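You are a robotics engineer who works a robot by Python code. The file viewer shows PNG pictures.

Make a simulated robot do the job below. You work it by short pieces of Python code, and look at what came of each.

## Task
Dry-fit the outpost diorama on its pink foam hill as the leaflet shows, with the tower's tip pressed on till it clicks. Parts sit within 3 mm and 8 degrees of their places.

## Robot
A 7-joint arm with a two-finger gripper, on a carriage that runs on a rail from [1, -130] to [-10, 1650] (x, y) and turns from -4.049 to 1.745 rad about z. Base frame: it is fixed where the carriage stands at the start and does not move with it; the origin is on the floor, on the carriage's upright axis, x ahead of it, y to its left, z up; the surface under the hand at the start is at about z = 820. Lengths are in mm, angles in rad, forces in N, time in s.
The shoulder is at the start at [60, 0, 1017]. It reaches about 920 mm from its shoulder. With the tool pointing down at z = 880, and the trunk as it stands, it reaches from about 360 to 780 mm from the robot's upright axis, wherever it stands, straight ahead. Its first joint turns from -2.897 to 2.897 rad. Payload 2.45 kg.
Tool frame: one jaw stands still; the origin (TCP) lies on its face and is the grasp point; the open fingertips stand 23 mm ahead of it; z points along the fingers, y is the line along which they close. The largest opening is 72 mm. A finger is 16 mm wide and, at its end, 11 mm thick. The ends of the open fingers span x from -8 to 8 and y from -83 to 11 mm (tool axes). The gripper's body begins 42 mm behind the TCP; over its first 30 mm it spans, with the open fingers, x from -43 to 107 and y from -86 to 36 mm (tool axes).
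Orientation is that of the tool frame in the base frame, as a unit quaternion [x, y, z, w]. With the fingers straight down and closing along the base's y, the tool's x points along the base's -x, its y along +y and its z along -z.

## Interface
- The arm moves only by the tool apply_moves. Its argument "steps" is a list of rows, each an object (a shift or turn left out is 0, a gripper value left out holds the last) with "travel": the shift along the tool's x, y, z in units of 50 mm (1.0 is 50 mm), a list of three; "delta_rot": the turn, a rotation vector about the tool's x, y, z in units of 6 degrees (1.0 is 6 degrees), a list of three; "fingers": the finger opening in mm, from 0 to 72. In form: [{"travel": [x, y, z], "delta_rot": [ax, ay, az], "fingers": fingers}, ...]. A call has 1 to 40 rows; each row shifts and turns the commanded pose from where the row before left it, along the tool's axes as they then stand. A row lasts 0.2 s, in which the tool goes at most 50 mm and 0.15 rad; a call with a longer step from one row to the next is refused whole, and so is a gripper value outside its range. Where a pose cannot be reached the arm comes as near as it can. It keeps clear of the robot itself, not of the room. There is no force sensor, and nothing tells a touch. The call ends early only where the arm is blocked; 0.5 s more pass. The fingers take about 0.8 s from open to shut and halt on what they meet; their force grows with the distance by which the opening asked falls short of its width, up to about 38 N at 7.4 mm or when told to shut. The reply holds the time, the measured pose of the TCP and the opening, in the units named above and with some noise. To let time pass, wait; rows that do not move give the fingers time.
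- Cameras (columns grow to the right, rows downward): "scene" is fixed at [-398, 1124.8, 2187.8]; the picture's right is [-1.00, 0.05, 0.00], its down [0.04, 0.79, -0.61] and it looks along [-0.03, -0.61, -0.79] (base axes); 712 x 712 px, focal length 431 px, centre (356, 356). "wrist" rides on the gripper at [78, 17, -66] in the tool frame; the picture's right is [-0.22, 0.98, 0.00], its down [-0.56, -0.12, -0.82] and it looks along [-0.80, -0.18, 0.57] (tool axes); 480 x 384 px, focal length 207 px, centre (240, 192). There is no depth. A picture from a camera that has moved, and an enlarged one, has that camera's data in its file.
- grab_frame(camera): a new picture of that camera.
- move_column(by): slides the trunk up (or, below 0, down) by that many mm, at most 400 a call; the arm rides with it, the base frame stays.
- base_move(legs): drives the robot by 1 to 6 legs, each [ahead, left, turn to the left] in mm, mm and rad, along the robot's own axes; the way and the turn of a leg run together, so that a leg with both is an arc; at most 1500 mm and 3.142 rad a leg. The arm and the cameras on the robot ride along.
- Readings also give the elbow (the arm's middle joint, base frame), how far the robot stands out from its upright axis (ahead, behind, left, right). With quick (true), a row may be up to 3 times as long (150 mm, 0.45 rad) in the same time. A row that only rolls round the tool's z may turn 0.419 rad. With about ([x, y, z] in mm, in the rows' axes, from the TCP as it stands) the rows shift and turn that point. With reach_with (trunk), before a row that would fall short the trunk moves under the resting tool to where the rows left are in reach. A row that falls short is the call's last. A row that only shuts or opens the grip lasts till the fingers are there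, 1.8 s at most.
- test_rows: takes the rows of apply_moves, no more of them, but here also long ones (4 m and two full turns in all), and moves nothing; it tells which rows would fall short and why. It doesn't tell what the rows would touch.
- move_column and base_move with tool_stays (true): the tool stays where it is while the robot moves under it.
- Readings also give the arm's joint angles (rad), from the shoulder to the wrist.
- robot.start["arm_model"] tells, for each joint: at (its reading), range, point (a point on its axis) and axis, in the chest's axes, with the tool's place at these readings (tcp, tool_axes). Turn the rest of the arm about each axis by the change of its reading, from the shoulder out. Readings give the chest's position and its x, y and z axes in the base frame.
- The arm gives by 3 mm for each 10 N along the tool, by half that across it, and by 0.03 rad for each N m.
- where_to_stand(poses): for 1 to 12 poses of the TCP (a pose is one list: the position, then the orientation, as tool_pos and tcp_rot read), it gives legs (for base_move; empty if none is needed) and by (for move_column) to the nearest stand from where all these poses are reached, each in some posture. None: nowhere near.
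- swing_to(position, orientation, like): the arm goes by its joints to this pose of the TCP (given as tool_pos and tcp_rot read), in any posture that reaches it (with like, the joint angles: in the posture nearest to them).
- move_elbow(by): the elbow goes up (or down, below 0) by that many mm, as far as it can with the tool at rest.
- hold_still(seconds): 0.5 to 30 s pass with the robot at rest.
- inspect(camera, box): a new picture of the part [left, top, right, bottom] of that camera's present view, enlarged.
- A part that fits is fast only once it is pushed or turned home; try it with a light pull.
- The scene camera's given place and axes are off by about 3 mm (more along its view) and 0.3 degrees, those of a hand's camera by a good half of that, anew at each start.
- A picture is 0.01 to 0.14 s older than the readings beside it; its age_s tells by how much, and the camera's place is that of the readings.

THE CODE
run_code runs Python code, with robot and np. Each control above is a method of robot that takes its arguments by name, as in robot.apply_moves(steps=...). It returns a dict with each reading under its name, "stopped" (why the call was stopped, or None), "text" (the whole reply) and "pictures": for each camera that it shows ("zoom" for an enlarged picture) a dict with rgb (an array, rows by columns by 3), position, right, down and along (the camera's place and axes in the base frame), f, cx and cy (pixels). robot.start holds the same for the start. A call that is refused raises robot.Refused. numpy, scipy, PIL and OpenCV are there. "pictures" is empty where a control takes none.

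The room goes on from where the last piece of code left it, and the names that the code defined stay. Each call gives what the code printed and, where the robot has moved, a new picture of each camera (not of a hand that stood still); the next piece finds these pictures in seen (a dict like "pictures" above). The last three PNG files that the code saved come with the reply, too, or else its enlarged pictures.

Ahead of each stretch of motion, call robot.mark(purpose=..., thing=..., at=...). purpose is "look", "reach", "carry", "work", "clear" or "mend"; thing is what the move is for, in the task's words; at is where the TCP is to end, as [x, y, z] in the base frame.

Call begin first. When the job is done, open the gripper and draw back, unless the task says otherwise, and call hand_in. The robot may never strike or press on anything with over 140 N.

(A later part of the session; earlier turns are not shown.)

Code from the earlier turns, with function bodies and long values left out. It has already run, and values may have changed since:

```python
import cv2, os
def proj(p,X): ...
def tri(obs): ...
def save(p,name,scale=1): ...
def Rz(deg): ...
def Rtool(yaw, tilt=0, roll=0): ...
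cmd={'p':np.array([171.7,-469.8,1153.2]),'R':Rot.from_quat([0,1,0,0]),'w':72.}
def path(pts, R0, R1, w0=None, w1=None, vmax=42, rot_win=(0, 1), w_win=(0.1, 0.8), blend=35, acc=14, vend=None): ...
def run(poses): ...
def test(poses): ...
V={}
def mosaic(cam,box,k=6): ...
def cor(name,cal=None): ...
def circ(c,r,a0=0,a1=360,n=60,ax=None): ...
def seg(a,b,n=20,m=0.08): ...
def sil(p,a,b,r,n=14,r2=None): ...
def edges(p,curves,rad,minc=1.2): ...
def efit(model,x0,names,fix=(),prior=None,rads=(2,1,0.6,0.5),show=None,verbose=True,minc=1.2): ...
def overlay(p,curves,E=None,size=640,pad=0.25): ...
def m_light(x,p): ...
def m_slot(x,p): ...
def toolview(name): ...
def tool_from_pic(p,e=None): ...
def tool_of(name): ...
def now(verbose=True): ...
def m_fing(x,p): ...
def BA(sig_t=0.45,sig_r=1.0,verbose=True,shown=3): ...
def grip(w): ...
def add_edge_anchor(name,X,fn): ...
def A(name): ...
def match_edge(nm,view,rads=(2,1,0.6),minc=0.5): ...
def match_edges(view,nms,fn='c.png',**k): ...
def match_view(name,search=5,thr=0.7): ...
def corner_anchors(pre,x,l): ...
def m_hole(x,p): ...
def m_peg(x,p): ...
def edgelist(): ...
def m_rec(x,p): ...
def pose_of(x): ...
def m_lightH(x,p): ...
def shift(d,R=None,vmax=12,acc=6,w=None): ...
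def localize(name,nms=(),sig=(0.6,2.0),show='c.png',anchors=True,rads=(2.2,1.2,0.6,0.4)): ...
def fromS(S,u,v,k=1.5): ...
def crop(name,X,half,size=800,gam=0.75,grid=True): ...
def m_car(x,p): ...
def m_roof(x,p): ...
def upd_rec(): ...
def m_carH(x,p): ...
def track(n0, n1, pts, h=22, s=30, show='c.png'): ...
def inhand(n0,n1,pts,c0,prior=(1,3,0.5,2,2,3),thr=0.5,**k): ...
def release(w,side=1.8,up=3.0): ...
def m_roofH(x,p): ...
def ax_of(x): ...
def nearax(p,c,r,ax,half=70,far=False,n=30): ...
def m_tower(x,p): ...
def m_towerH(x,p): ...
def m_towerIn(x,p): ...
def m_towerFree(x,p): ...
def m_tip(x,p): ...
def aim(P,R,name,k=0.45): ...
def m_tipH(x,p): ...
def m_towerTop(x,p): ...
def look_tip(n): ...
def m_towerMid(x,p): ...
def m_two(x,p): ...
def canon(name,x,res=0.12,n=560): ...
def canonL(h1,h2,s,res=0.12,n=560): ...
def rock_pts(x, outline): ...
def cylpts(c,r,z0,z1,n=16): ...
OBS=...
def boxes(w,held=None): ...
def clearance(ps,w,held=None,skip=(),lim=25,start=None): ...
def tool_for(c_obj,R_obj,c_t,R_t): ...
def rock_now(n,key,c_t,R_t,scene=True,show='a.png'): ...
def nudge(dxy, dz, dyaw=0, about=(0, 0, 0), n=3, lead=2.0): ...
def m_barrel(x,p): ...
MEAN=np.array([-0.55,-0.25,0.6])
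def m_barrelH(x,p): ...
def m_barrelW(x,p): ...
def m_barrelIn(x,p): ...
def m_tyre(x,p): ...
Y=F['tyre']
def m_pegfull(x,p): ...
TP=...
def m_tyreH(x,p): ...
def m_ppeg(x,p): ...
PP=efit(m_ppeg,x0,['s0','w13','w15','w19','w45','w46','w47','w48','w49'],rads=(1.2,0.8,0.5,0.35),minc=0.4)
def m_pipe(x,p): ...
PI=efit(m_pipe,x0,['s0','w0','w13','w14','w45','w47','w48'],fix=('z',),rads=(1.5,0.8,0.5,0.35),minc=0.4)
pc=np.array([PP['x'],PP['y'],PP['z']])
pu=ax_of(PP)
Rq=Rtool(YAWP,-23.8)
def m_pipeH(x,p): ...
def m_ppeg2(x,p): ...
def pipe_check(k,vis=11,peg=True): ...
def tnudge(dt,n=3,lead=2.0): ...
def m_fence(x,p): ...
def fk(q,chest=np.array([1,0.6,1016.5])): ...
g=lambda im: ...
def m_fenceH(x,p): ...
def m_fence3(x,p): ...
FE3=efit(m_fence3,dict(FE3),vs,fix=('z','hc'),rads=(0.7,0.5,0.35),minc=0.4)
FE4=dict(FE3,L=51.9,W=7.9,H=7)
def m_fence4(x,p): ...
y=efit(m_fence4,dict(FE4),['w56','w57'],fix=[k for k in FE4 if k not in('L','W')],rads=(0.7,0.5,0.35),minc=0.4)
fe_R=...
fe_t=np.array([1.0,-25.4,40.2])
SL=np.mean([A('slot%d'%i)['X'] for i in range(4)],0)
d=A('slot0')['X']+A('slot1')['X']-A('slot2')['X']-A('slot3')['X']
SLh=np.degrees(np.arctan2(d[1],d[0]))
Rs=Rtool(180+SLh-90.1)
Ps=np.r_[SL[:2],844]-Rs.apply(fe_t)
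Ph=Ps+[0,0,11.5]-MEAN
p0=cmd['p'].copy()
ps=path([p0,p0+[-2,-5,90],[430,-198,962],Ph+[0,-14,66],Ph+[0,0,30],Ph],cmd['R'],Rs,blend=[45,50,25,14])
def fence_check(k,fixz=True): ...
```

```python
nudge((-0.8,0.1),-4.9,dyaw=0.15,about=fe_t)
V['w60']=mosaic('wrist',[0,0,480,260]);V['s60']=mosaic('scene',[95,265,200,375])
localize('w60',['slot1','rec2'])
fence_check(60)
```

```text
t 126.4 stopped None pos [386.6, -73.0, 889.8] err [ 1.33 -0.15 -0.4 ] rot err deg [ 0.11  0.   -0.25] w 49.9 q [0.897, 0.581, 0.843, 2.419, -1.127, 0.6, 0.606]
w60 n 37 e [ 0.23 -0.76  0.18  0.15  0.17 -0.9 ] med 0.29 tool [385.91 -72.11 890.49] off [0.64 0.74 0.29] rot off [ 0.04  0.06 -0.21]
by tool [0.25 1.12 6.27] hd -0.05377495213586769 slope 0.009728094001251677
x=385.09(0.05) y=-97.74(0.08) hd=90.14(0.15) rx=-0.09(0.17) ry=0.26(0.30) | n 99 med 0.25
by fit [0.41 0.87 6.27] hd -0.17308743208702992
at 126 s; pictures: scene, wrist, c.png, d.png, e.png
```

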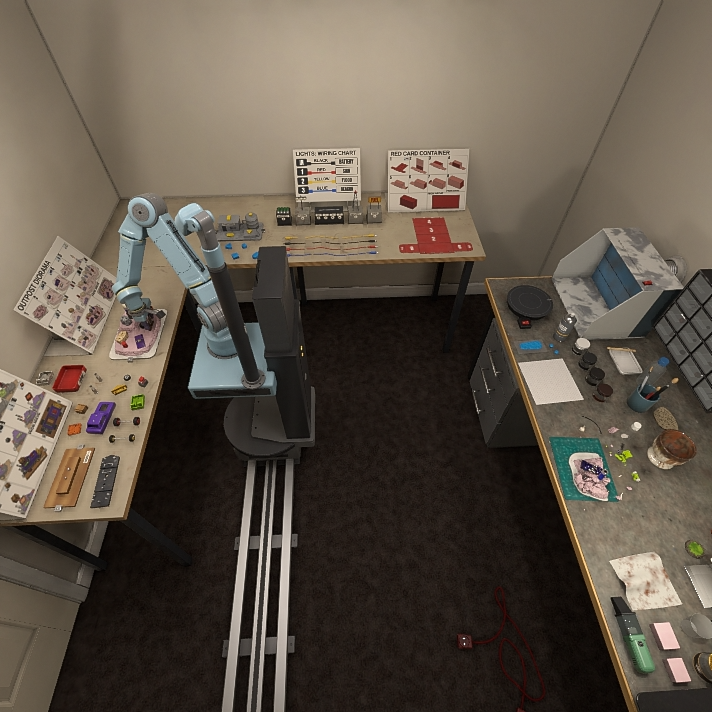

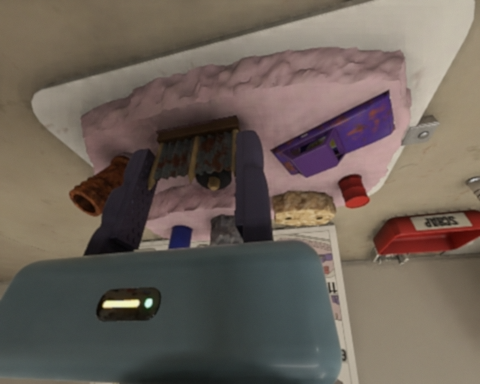

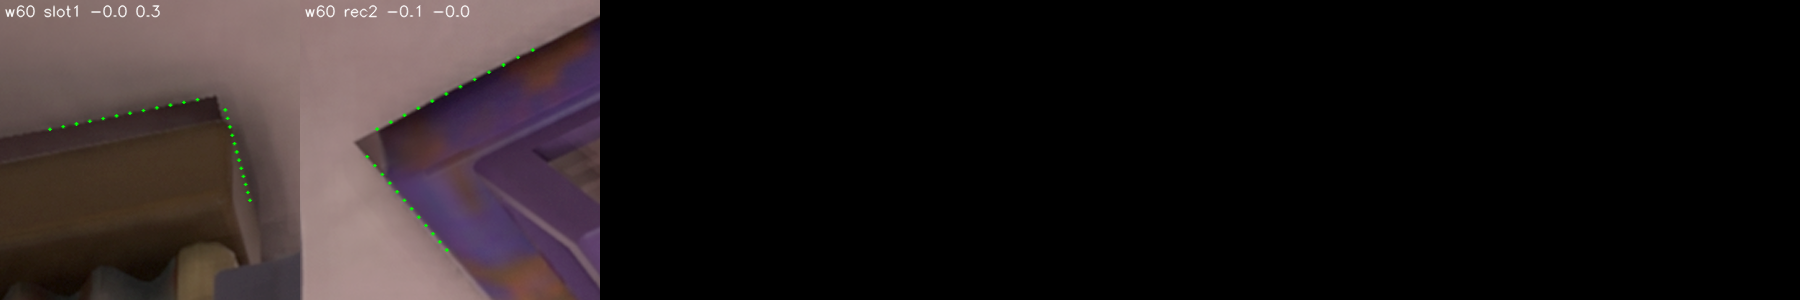

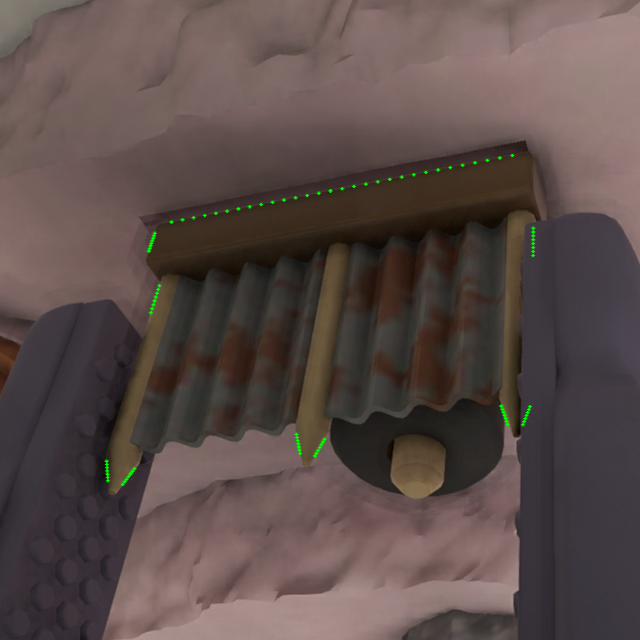

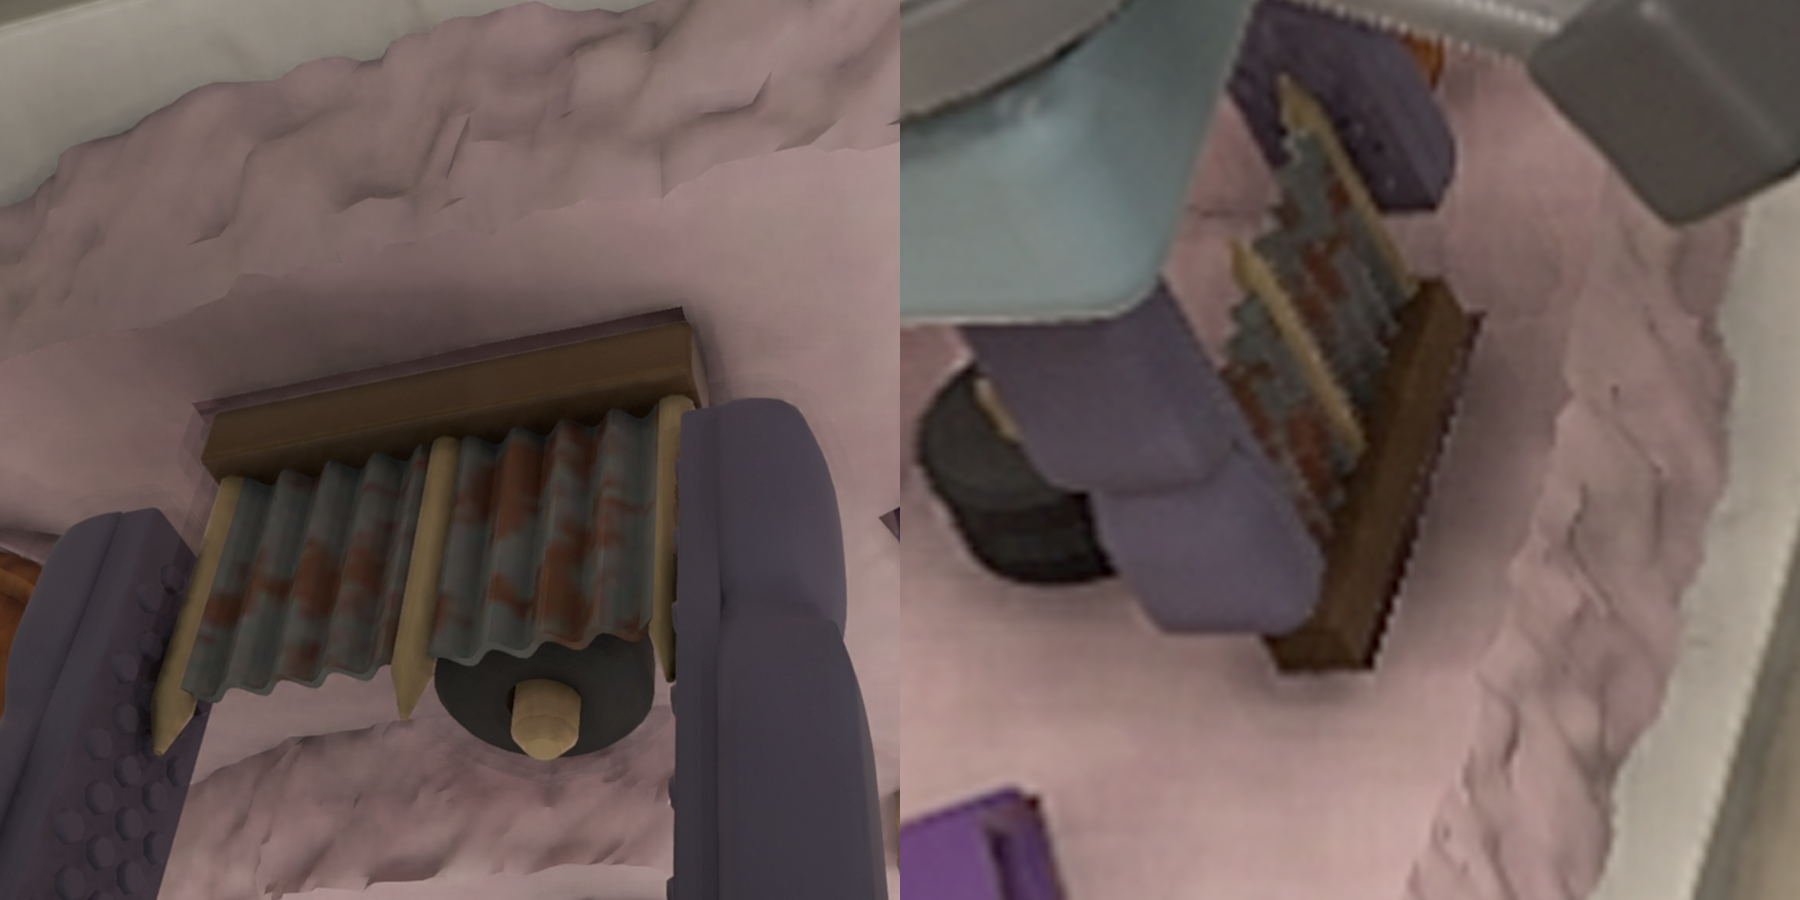

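```python
p0=cmd['p'].copy();R0=cmd['R']
run([(p0+[-0.15,-0.8,-d],R0) for d in [0.0,0.7,2.0,3.3]])
V['w61']=mosaic('wrist',[0,0,480,260]);V['s61']=mosaic('scene',[95,265,200,375])
localize('w61',['rec2'])
fence_check(61)
```

```text
t 127.5 stopped None pos [385.1, -74.5, 887.1] err [-0.02 -0.85  0.2 ] rot err deg [ 0.11  0.   -0.25] w 49.9 q [0.894, 0.586, 0.829, 2.423, -1.14, 0.59, 0.616]
w61 n 34 e [ 1.   -0.52 -0.05 -1.42  0.27  1.04] med 0.27 tool [385.06 -74.07 887.24] off [-0.07 -0.42  0.34] rot off [ 0.05  0.07 -0.23]
by tool [-0.62 -0.83  3.02] hd -0.07477881671142939 slope 0.02788784429290522
x=384.34(0.10) y=-99.83(0.10) hd=90.16(0.18) rx=-0.30(0.17) ry=0.14(0.23) | n 99 med 0.44
by fit [-0.34 -1.22  3.02] hd -0.15243278706870456
at 128 s; pictures: scene, wrist, c.png, d.png, e.png
```

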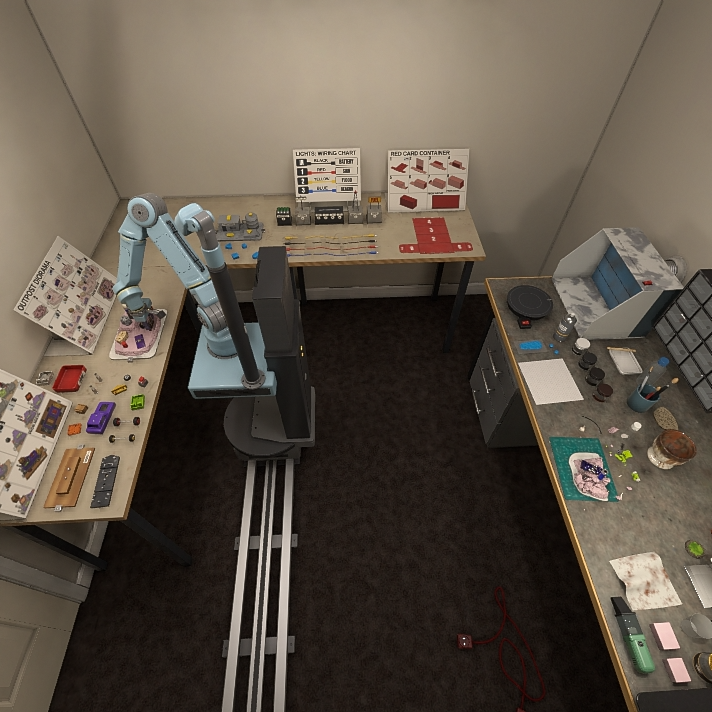

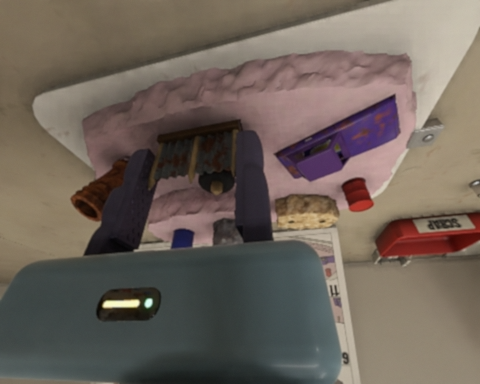

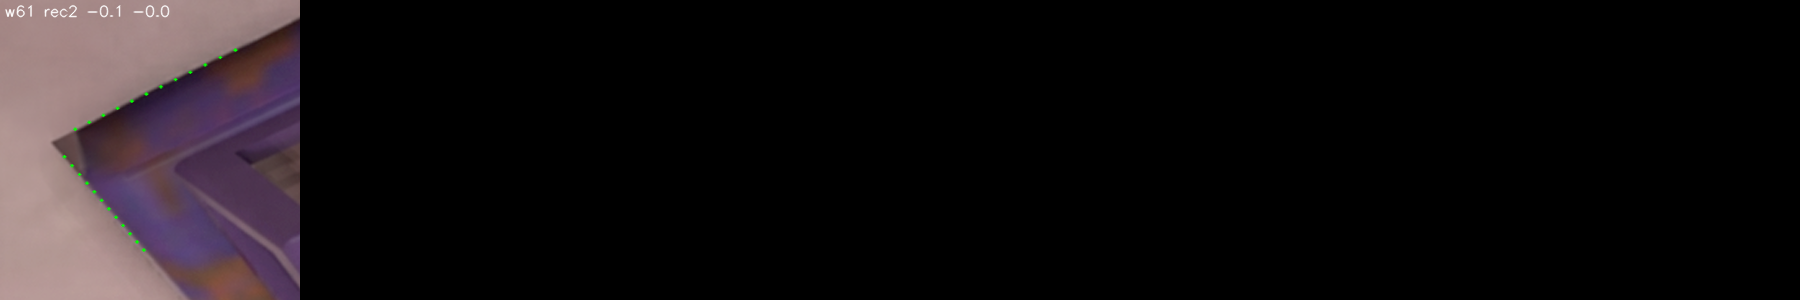

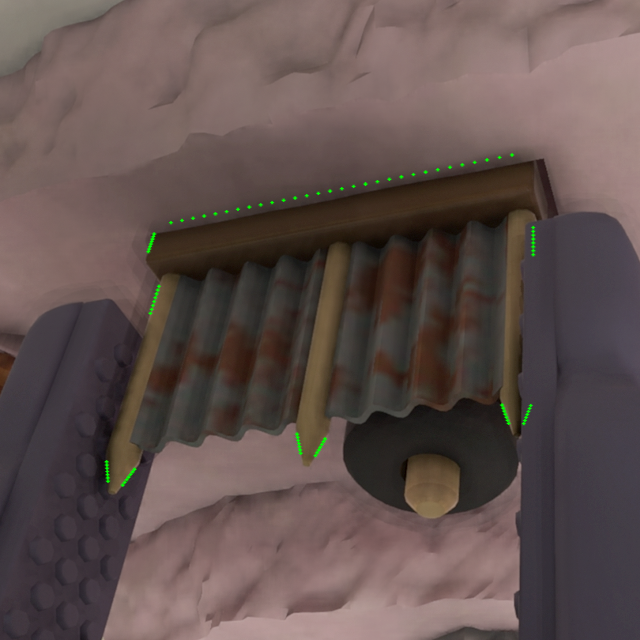

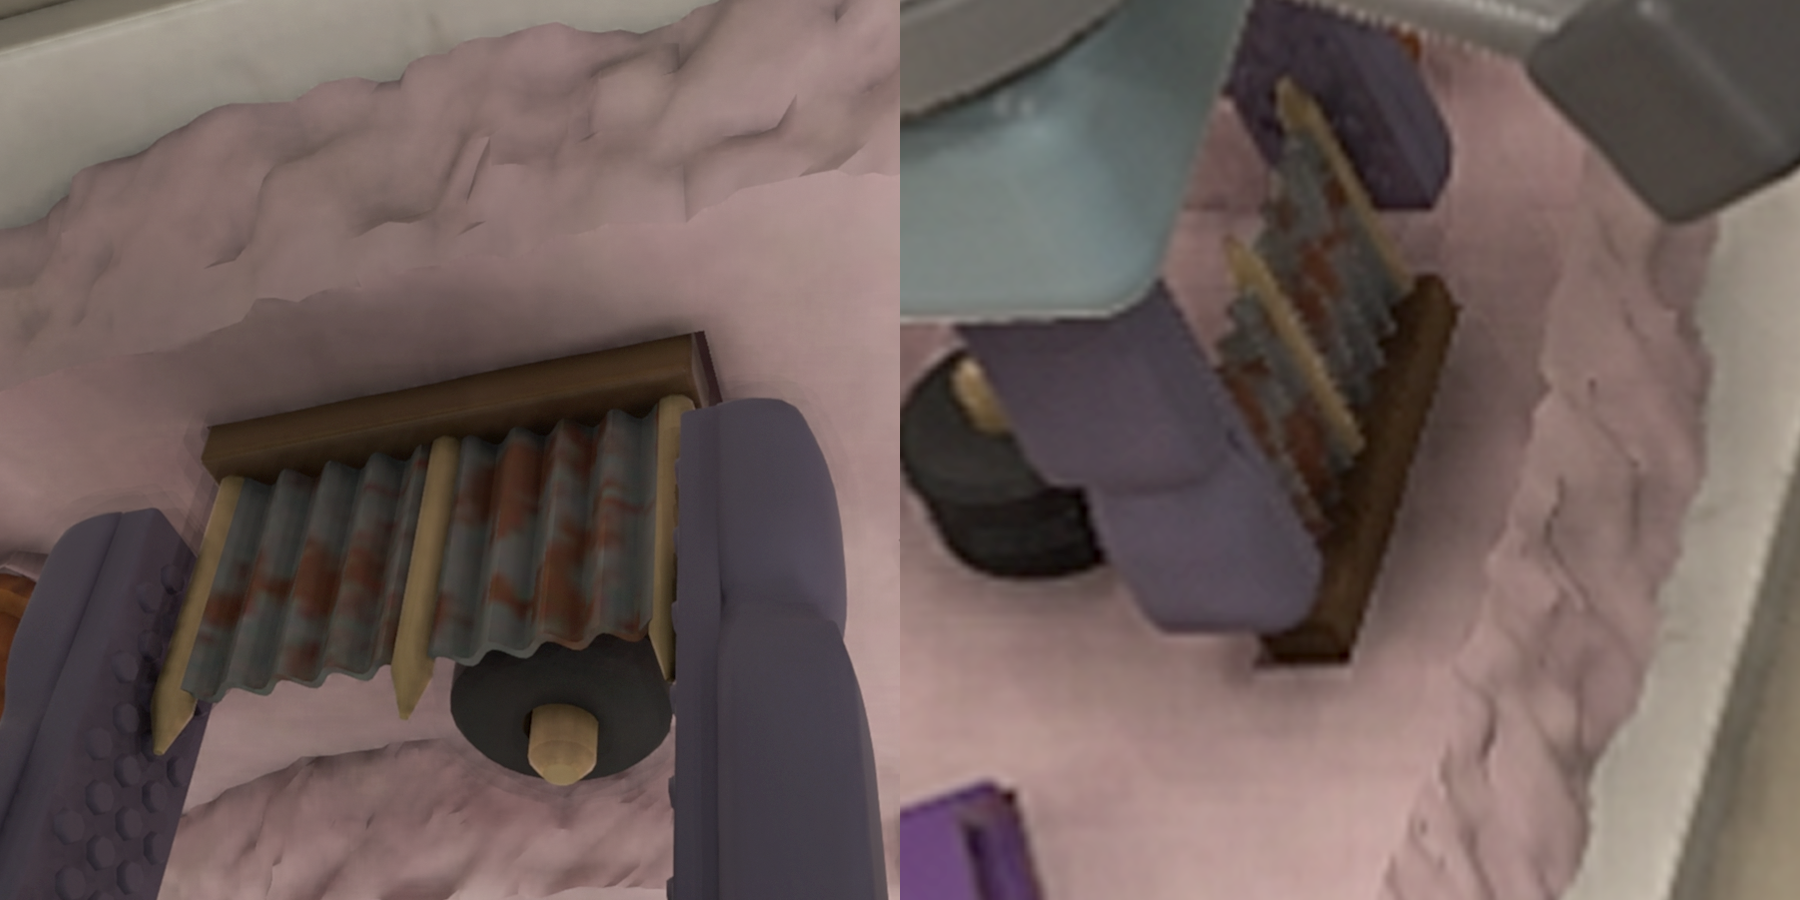

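```python
nudge((0.25,0.4),-3.7)
V['w62']=mosaic('wrist',[0,0,480,260]);V['s62']=mosaic('scene',[95,265,200,375])
localize('w62',['rec2'])
fence_check(62)
```

```text
t 128.3 stopped None pos [385.7, -73.2, 883.9] err [0.33 0.05 0.7 ] rot err deg [ 0.11  0.   -0.36] w 49.9 q [0.881, 0.593, 0.817, 2.423, -1.152, 0.585, 0.634]
w62 n 34 e [ 0.3   0.06 -0.11  0.37 -0.2  -0.06] med 0.19 tool [385.41 -73.63 884.26] off [ 0.03 -0.38  1.06] rot off [ 0.02  0.1  -0.3 ]
by tool [-0.32 -0.42  0.05] hd -0.1476068264388033 slope -0.00935059017537792
x=384.23(0.09) y=-99.15(0.11) hd=90.33(0.18) rx=0.02(0.18) ry=0.65(0.23) | n 99 med 0.47
by fit [-0.46 -0.55  0.05] hd 0.021516245111143917
at 128 s; pictures: scene, wrist, c.png, d.png, e.png
```

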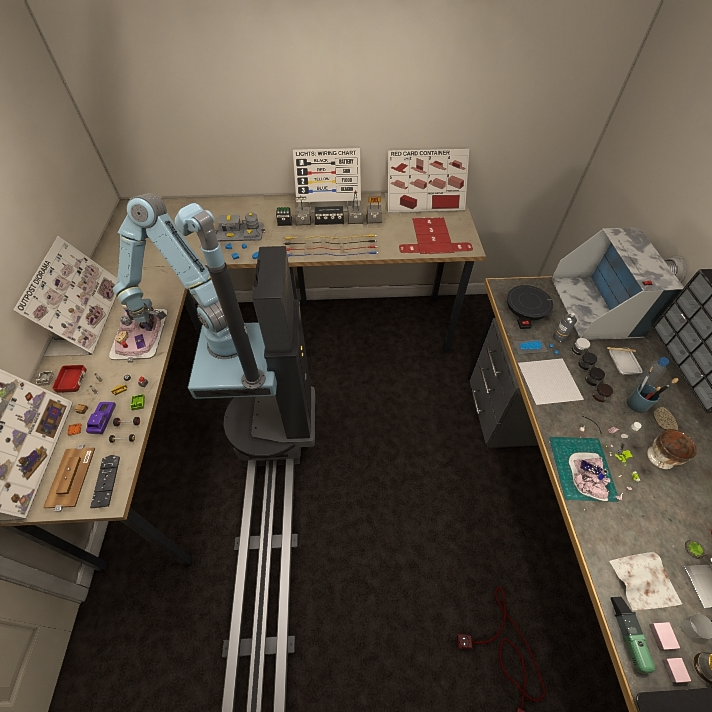

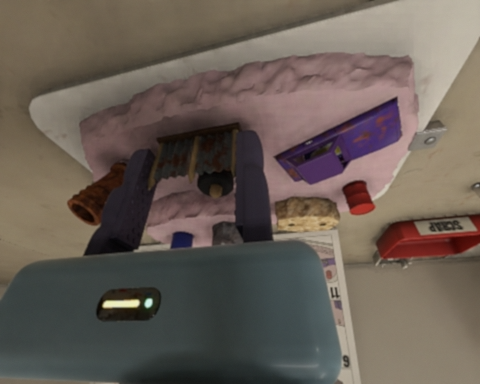

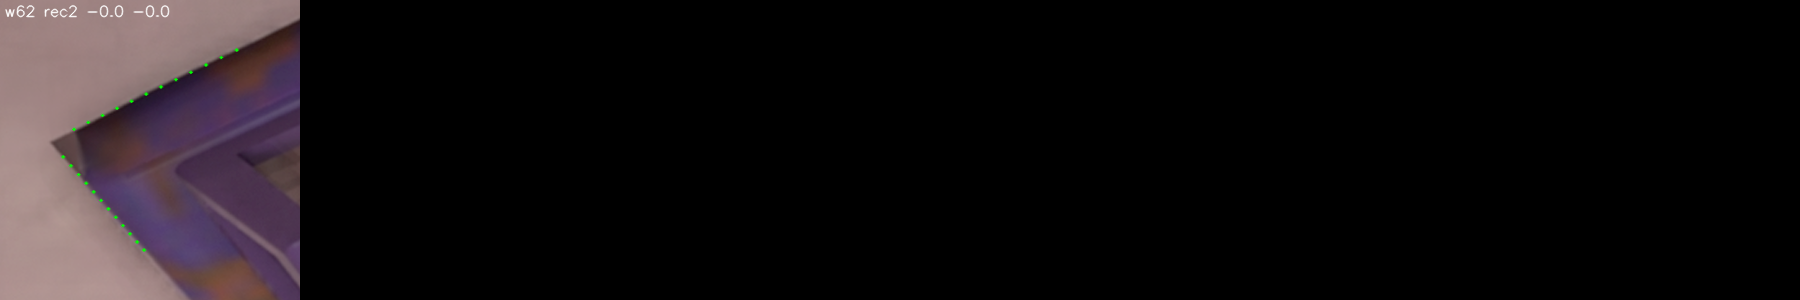

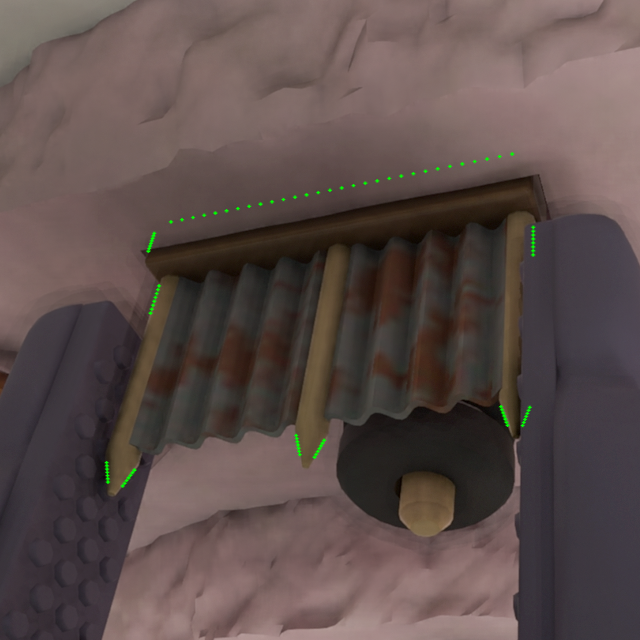

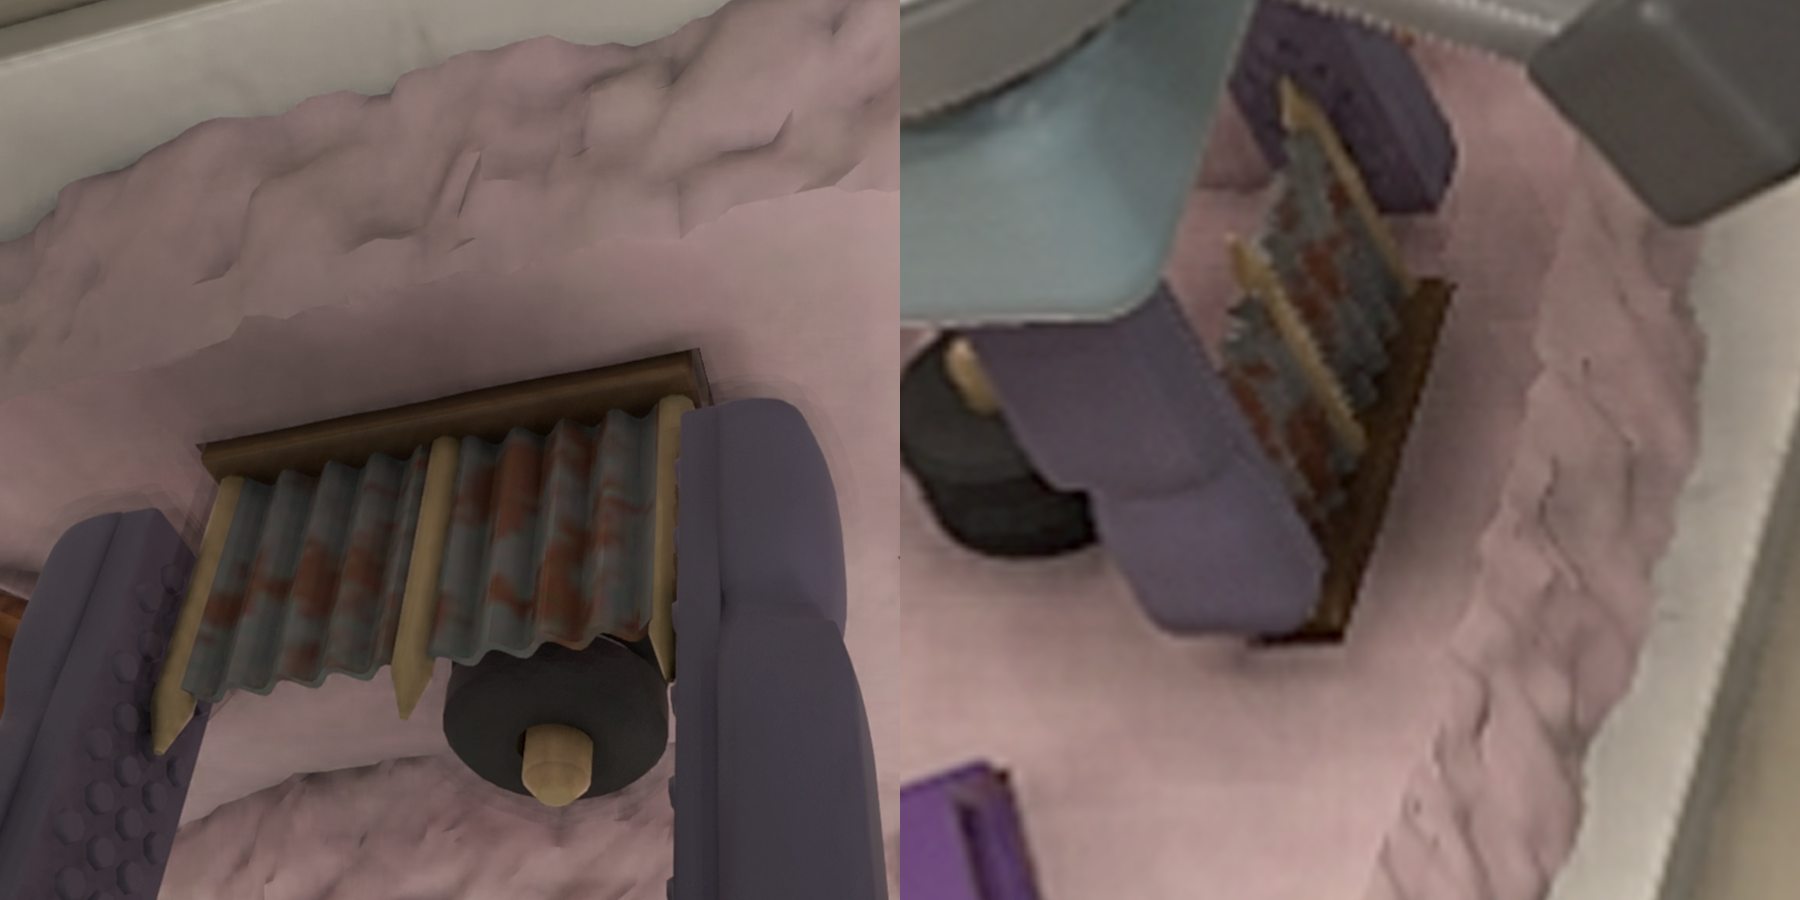

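```python
OBS['fence']=np.array([[SL[0]+a,SL[1]-0.4+b,z_] for b in np.linspace(-25.3,25.3,20) for a in(-1.8,1.8) for z_ in np.linspace(851,886,8)])
p0=cmd['p'].copy();R0=cmd['R']
Pe=np.array([372,-160,1005.])
rel=[(p0+[0,1.8,0.6],R0),(p0+[0,3,2.5],R0)]
ps=path([rel[-1][0],p0+[0,3,75],Pe],R0,R0,blend=[35])
clearance(rel+ps,57,lim=20);test(rel+ps)
robot.mark(purpose='clear',thing='fence',at=[float(v) for v in Pe])
grip(57)
run(rel+ps)
V['w63']=mosaic('wrist',[0,0,480,260]);V['s63']=mosaic('scene',[95,265,200,375])
localize('w63',[])
save(crop('s63',[435,-85,865],150,1300,gam=0.85),'a.png')
save(np.rot90(V['w63']['rgb'],2).copy(),'b.png',0.65)
```

```text
{('pipe', 'mov'): 5.9, ('fence', 'fix'): 0.9, ('fence', 'mov'): 2.9, ('pegs', 'mov'): 5.0, ('car', 'fix'): 18.8, ('hill', 'fix'): 10.4, ('hill', 'mov'): 10.4}
every row is in reach
grip 57.1 None t 128.9
t 131.4 stopped None pos [372.4, -158.1, 1004.5] err [ 0.4  1.9 -0.5] rot err deg [-0.    0.    0.21] w 57.1 q [1.475, 0.412, 1.23, 2.253, -0.798, 0.958, -0.147]
w63 n 78 e [ 0.2  -0.73 -0.86  1.43 -0.34 -1.27] med 0.35 tool [ 371.92 -159.88 1005.18] off [-0.08  0.12  0.18] rot off [-0.01  0.12  0.2 ]
at 131 s; pictures: scene, wrist, a.png, b.png
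```

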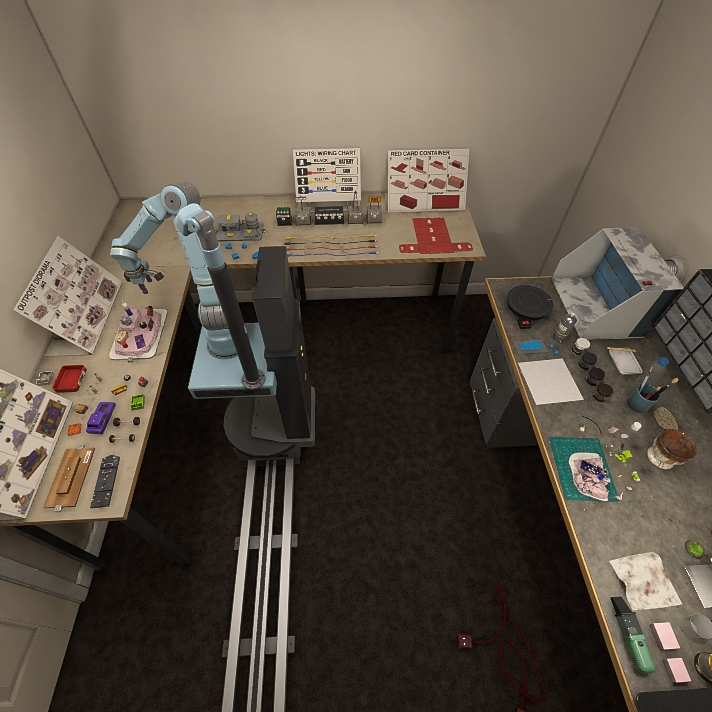

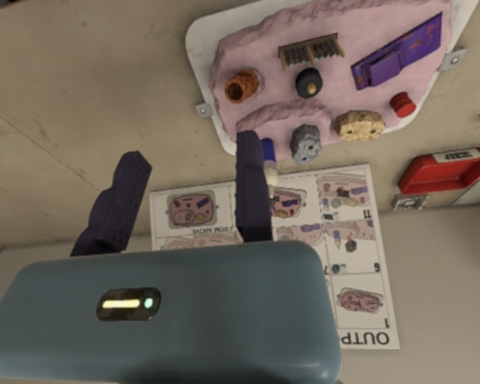

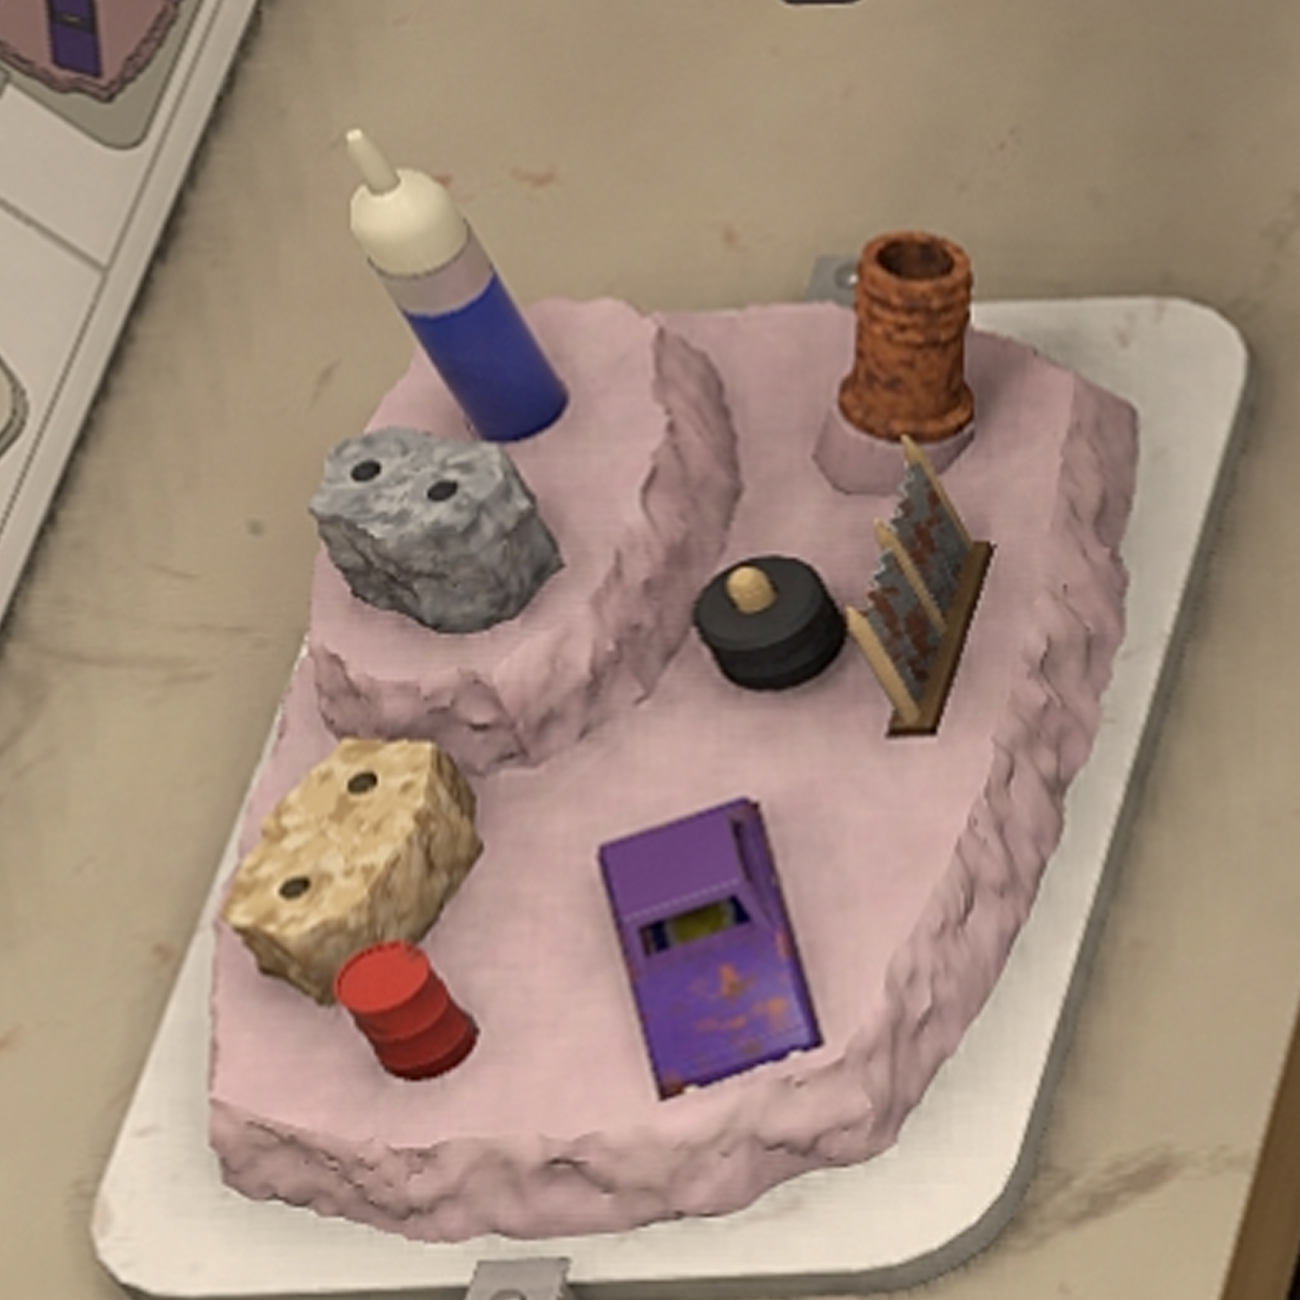

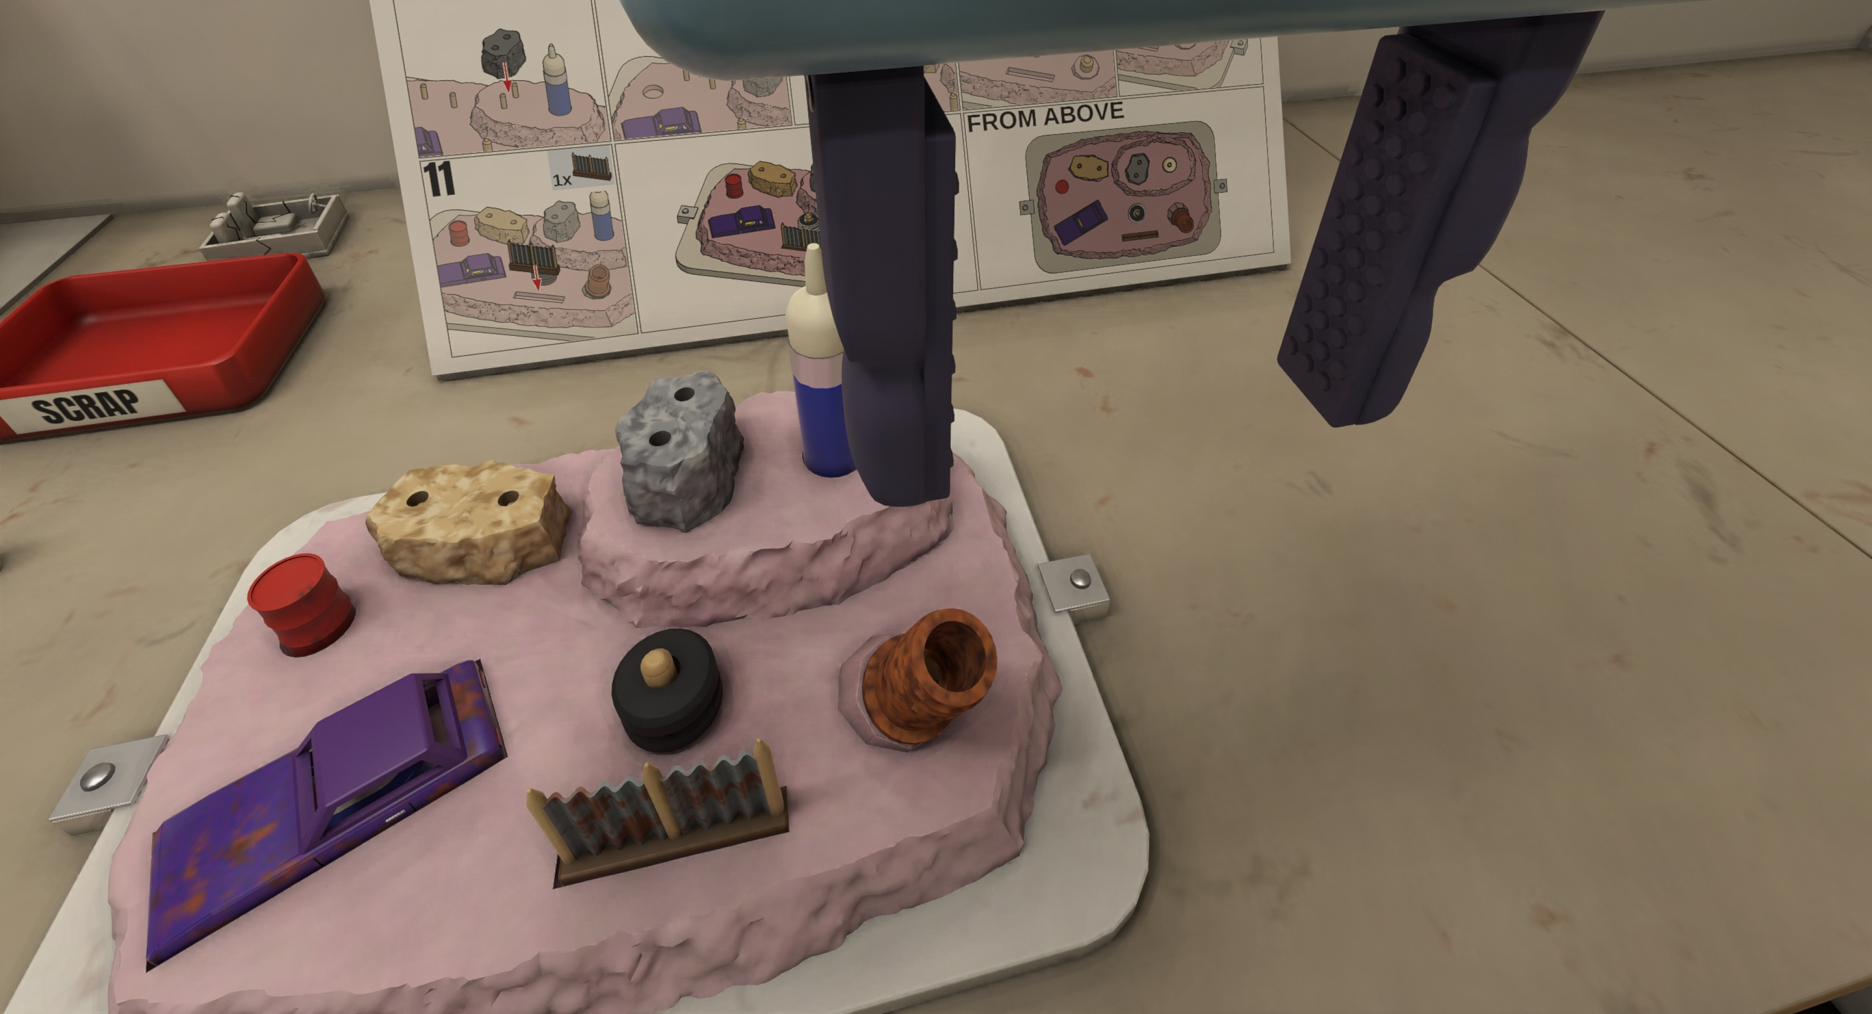

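```python
x=efit(m_fence3,dict(x=SL[0],y=SL[1],z=844.,hd=SLh,rx=0,ry=0),['w63','s63'],rads=(1.0,0.6,0.4),minc=0.4,prior=dict(rx=3,ry=3))
print('fence off',np.array([x['x'],x['y'],x['z']])-np.r_[SL[:2],844],x['hd']-SLh)
def m_pipeE(x,p):
    x=dict(PI,**x);c=np.array([x['x'],x['y'],x['z']]);up=ax_of(x)
    return [circ(c+up*x['h'],x['ri'],0,350,36,up),nearax(p,c+up*x['h'],x['rt'],up,70,far=True),nearax(p,c,x['rf'],up,70)]+(sil(p,c+up*7,c+up*19,x['r'],10) if p['cam']=='scene' else [])
x=efit(m_pipeE,{k:PP[k] for k in('x','y','z','rx','ry')},['w63','s63'],rads=(1.2,0.7,0.4),minc=0.4,show='d.png')
print('pipe off',Rq.inv().apply(np.array([x['x'],x['y'],x['z']])-pc),'tilt',np.degrees(np.arccos(ax_of(x)@pu)))
def m_tyreE(x,p):
    x=dict(Y,**x);c=np.array([x['x'],x['y'],x['z']]);up=ax_of(x)
    return [nearax(p,c+up*(x['h']-1.4),x['r']-0.3,up,70,far=True),nearax(p,c+up*1.4,x['r']-0.1,up,60)]
x=efit(m_tyreE,dict(x=TP['x'],y=TP['y'],z=850.1),['w63','s63'],rads=(1.2,0.7,0.4),minc=0.4);print('tyre peg',TP['x'],TP['y'])
# unchanged since? scene now against scene after the barrel / before the tyre
a=V['s63']['rgb'].astype(float);ims=[]
for n in ['s44','s50']:
    b=V[n]['rgb'].astype(float)
    if b.shape==a.shape:
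        dd=np.abs(cv2.GaussianBlur(a,(0,0),1)-cv2.GaussianBlur(b*np.median(a)/np.median(b),(0,0),1)).max(2);ims.append(np.clip(dd*4,0,255).astype(np.uint8))
save(np.hstack(ims),'a.png',1.3)
s0=robot.start['pictures']['scene']['rgb'].astype(float);s1=robot.grab_frame(camera='scene')['pictures']['scene']['rgb'].astype(float)
dd=np.abs(cv2.GaussianBlur(s0,(0,0),0.7)-cv2.GaussianBlur(s1*np.median(s0)/np.median(s1),(0,0),0.7)).max(2)
save(np.hstack([s0.astype(np.uint8),np.repeat(np.clip(dd*4,0,255).astype(np.uint8)[...,None],3,2)]),'b.png',1.3)
c=crop('s63',[475.6,-148.5,915],60,700);print('tip top now',tri([(c,*proj(c,[475.6,-148.5,952])),(cor('w63'),*proj(cor('w63'),[475.6,-148.5,952]))])[0])
ims=[]
for n in['s63','w63']:
    c=crop(n,[475.6,-148.5,915],55,700);im=c['rgb'].copy()
    for X in([475.6,-148.5,952.],):cv2.circle(im,tuple(int(v) for v in proj(c,X)),3,(0,255,0),-1)
    ims.append(im)
save(np.hstack(ims),'e.png')
```

```text
x=384.89(0.22) y=-99.24(0.14) z=844.43(0.19) hd=90.04(0.12) rx=-0.14(0.26) ry=-0.32(0.38) | n 146 med 0.54
fence off [ 0.2  -0.63  0.43] -0.27188718952056945
x=403.86(0.10) y=-159.07(0.06) z=856.90(0.14) rx=14.10(0.14) ry=-19.59(0.17) | n 213 med 0.42
pipe off [ 0.51 -0.47  0.14] tilt 0.45758352867097674
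x=415.96(0.10) y=-97.14(0.06) z=850.38(0.15) | n 122 med 0.51
tyre peg 415.33275892577103 -96.72545999203597
tip top now [ 475.6 -148.5  952. ]
at 131 s; pictures: a.png, b.png, e.png
```

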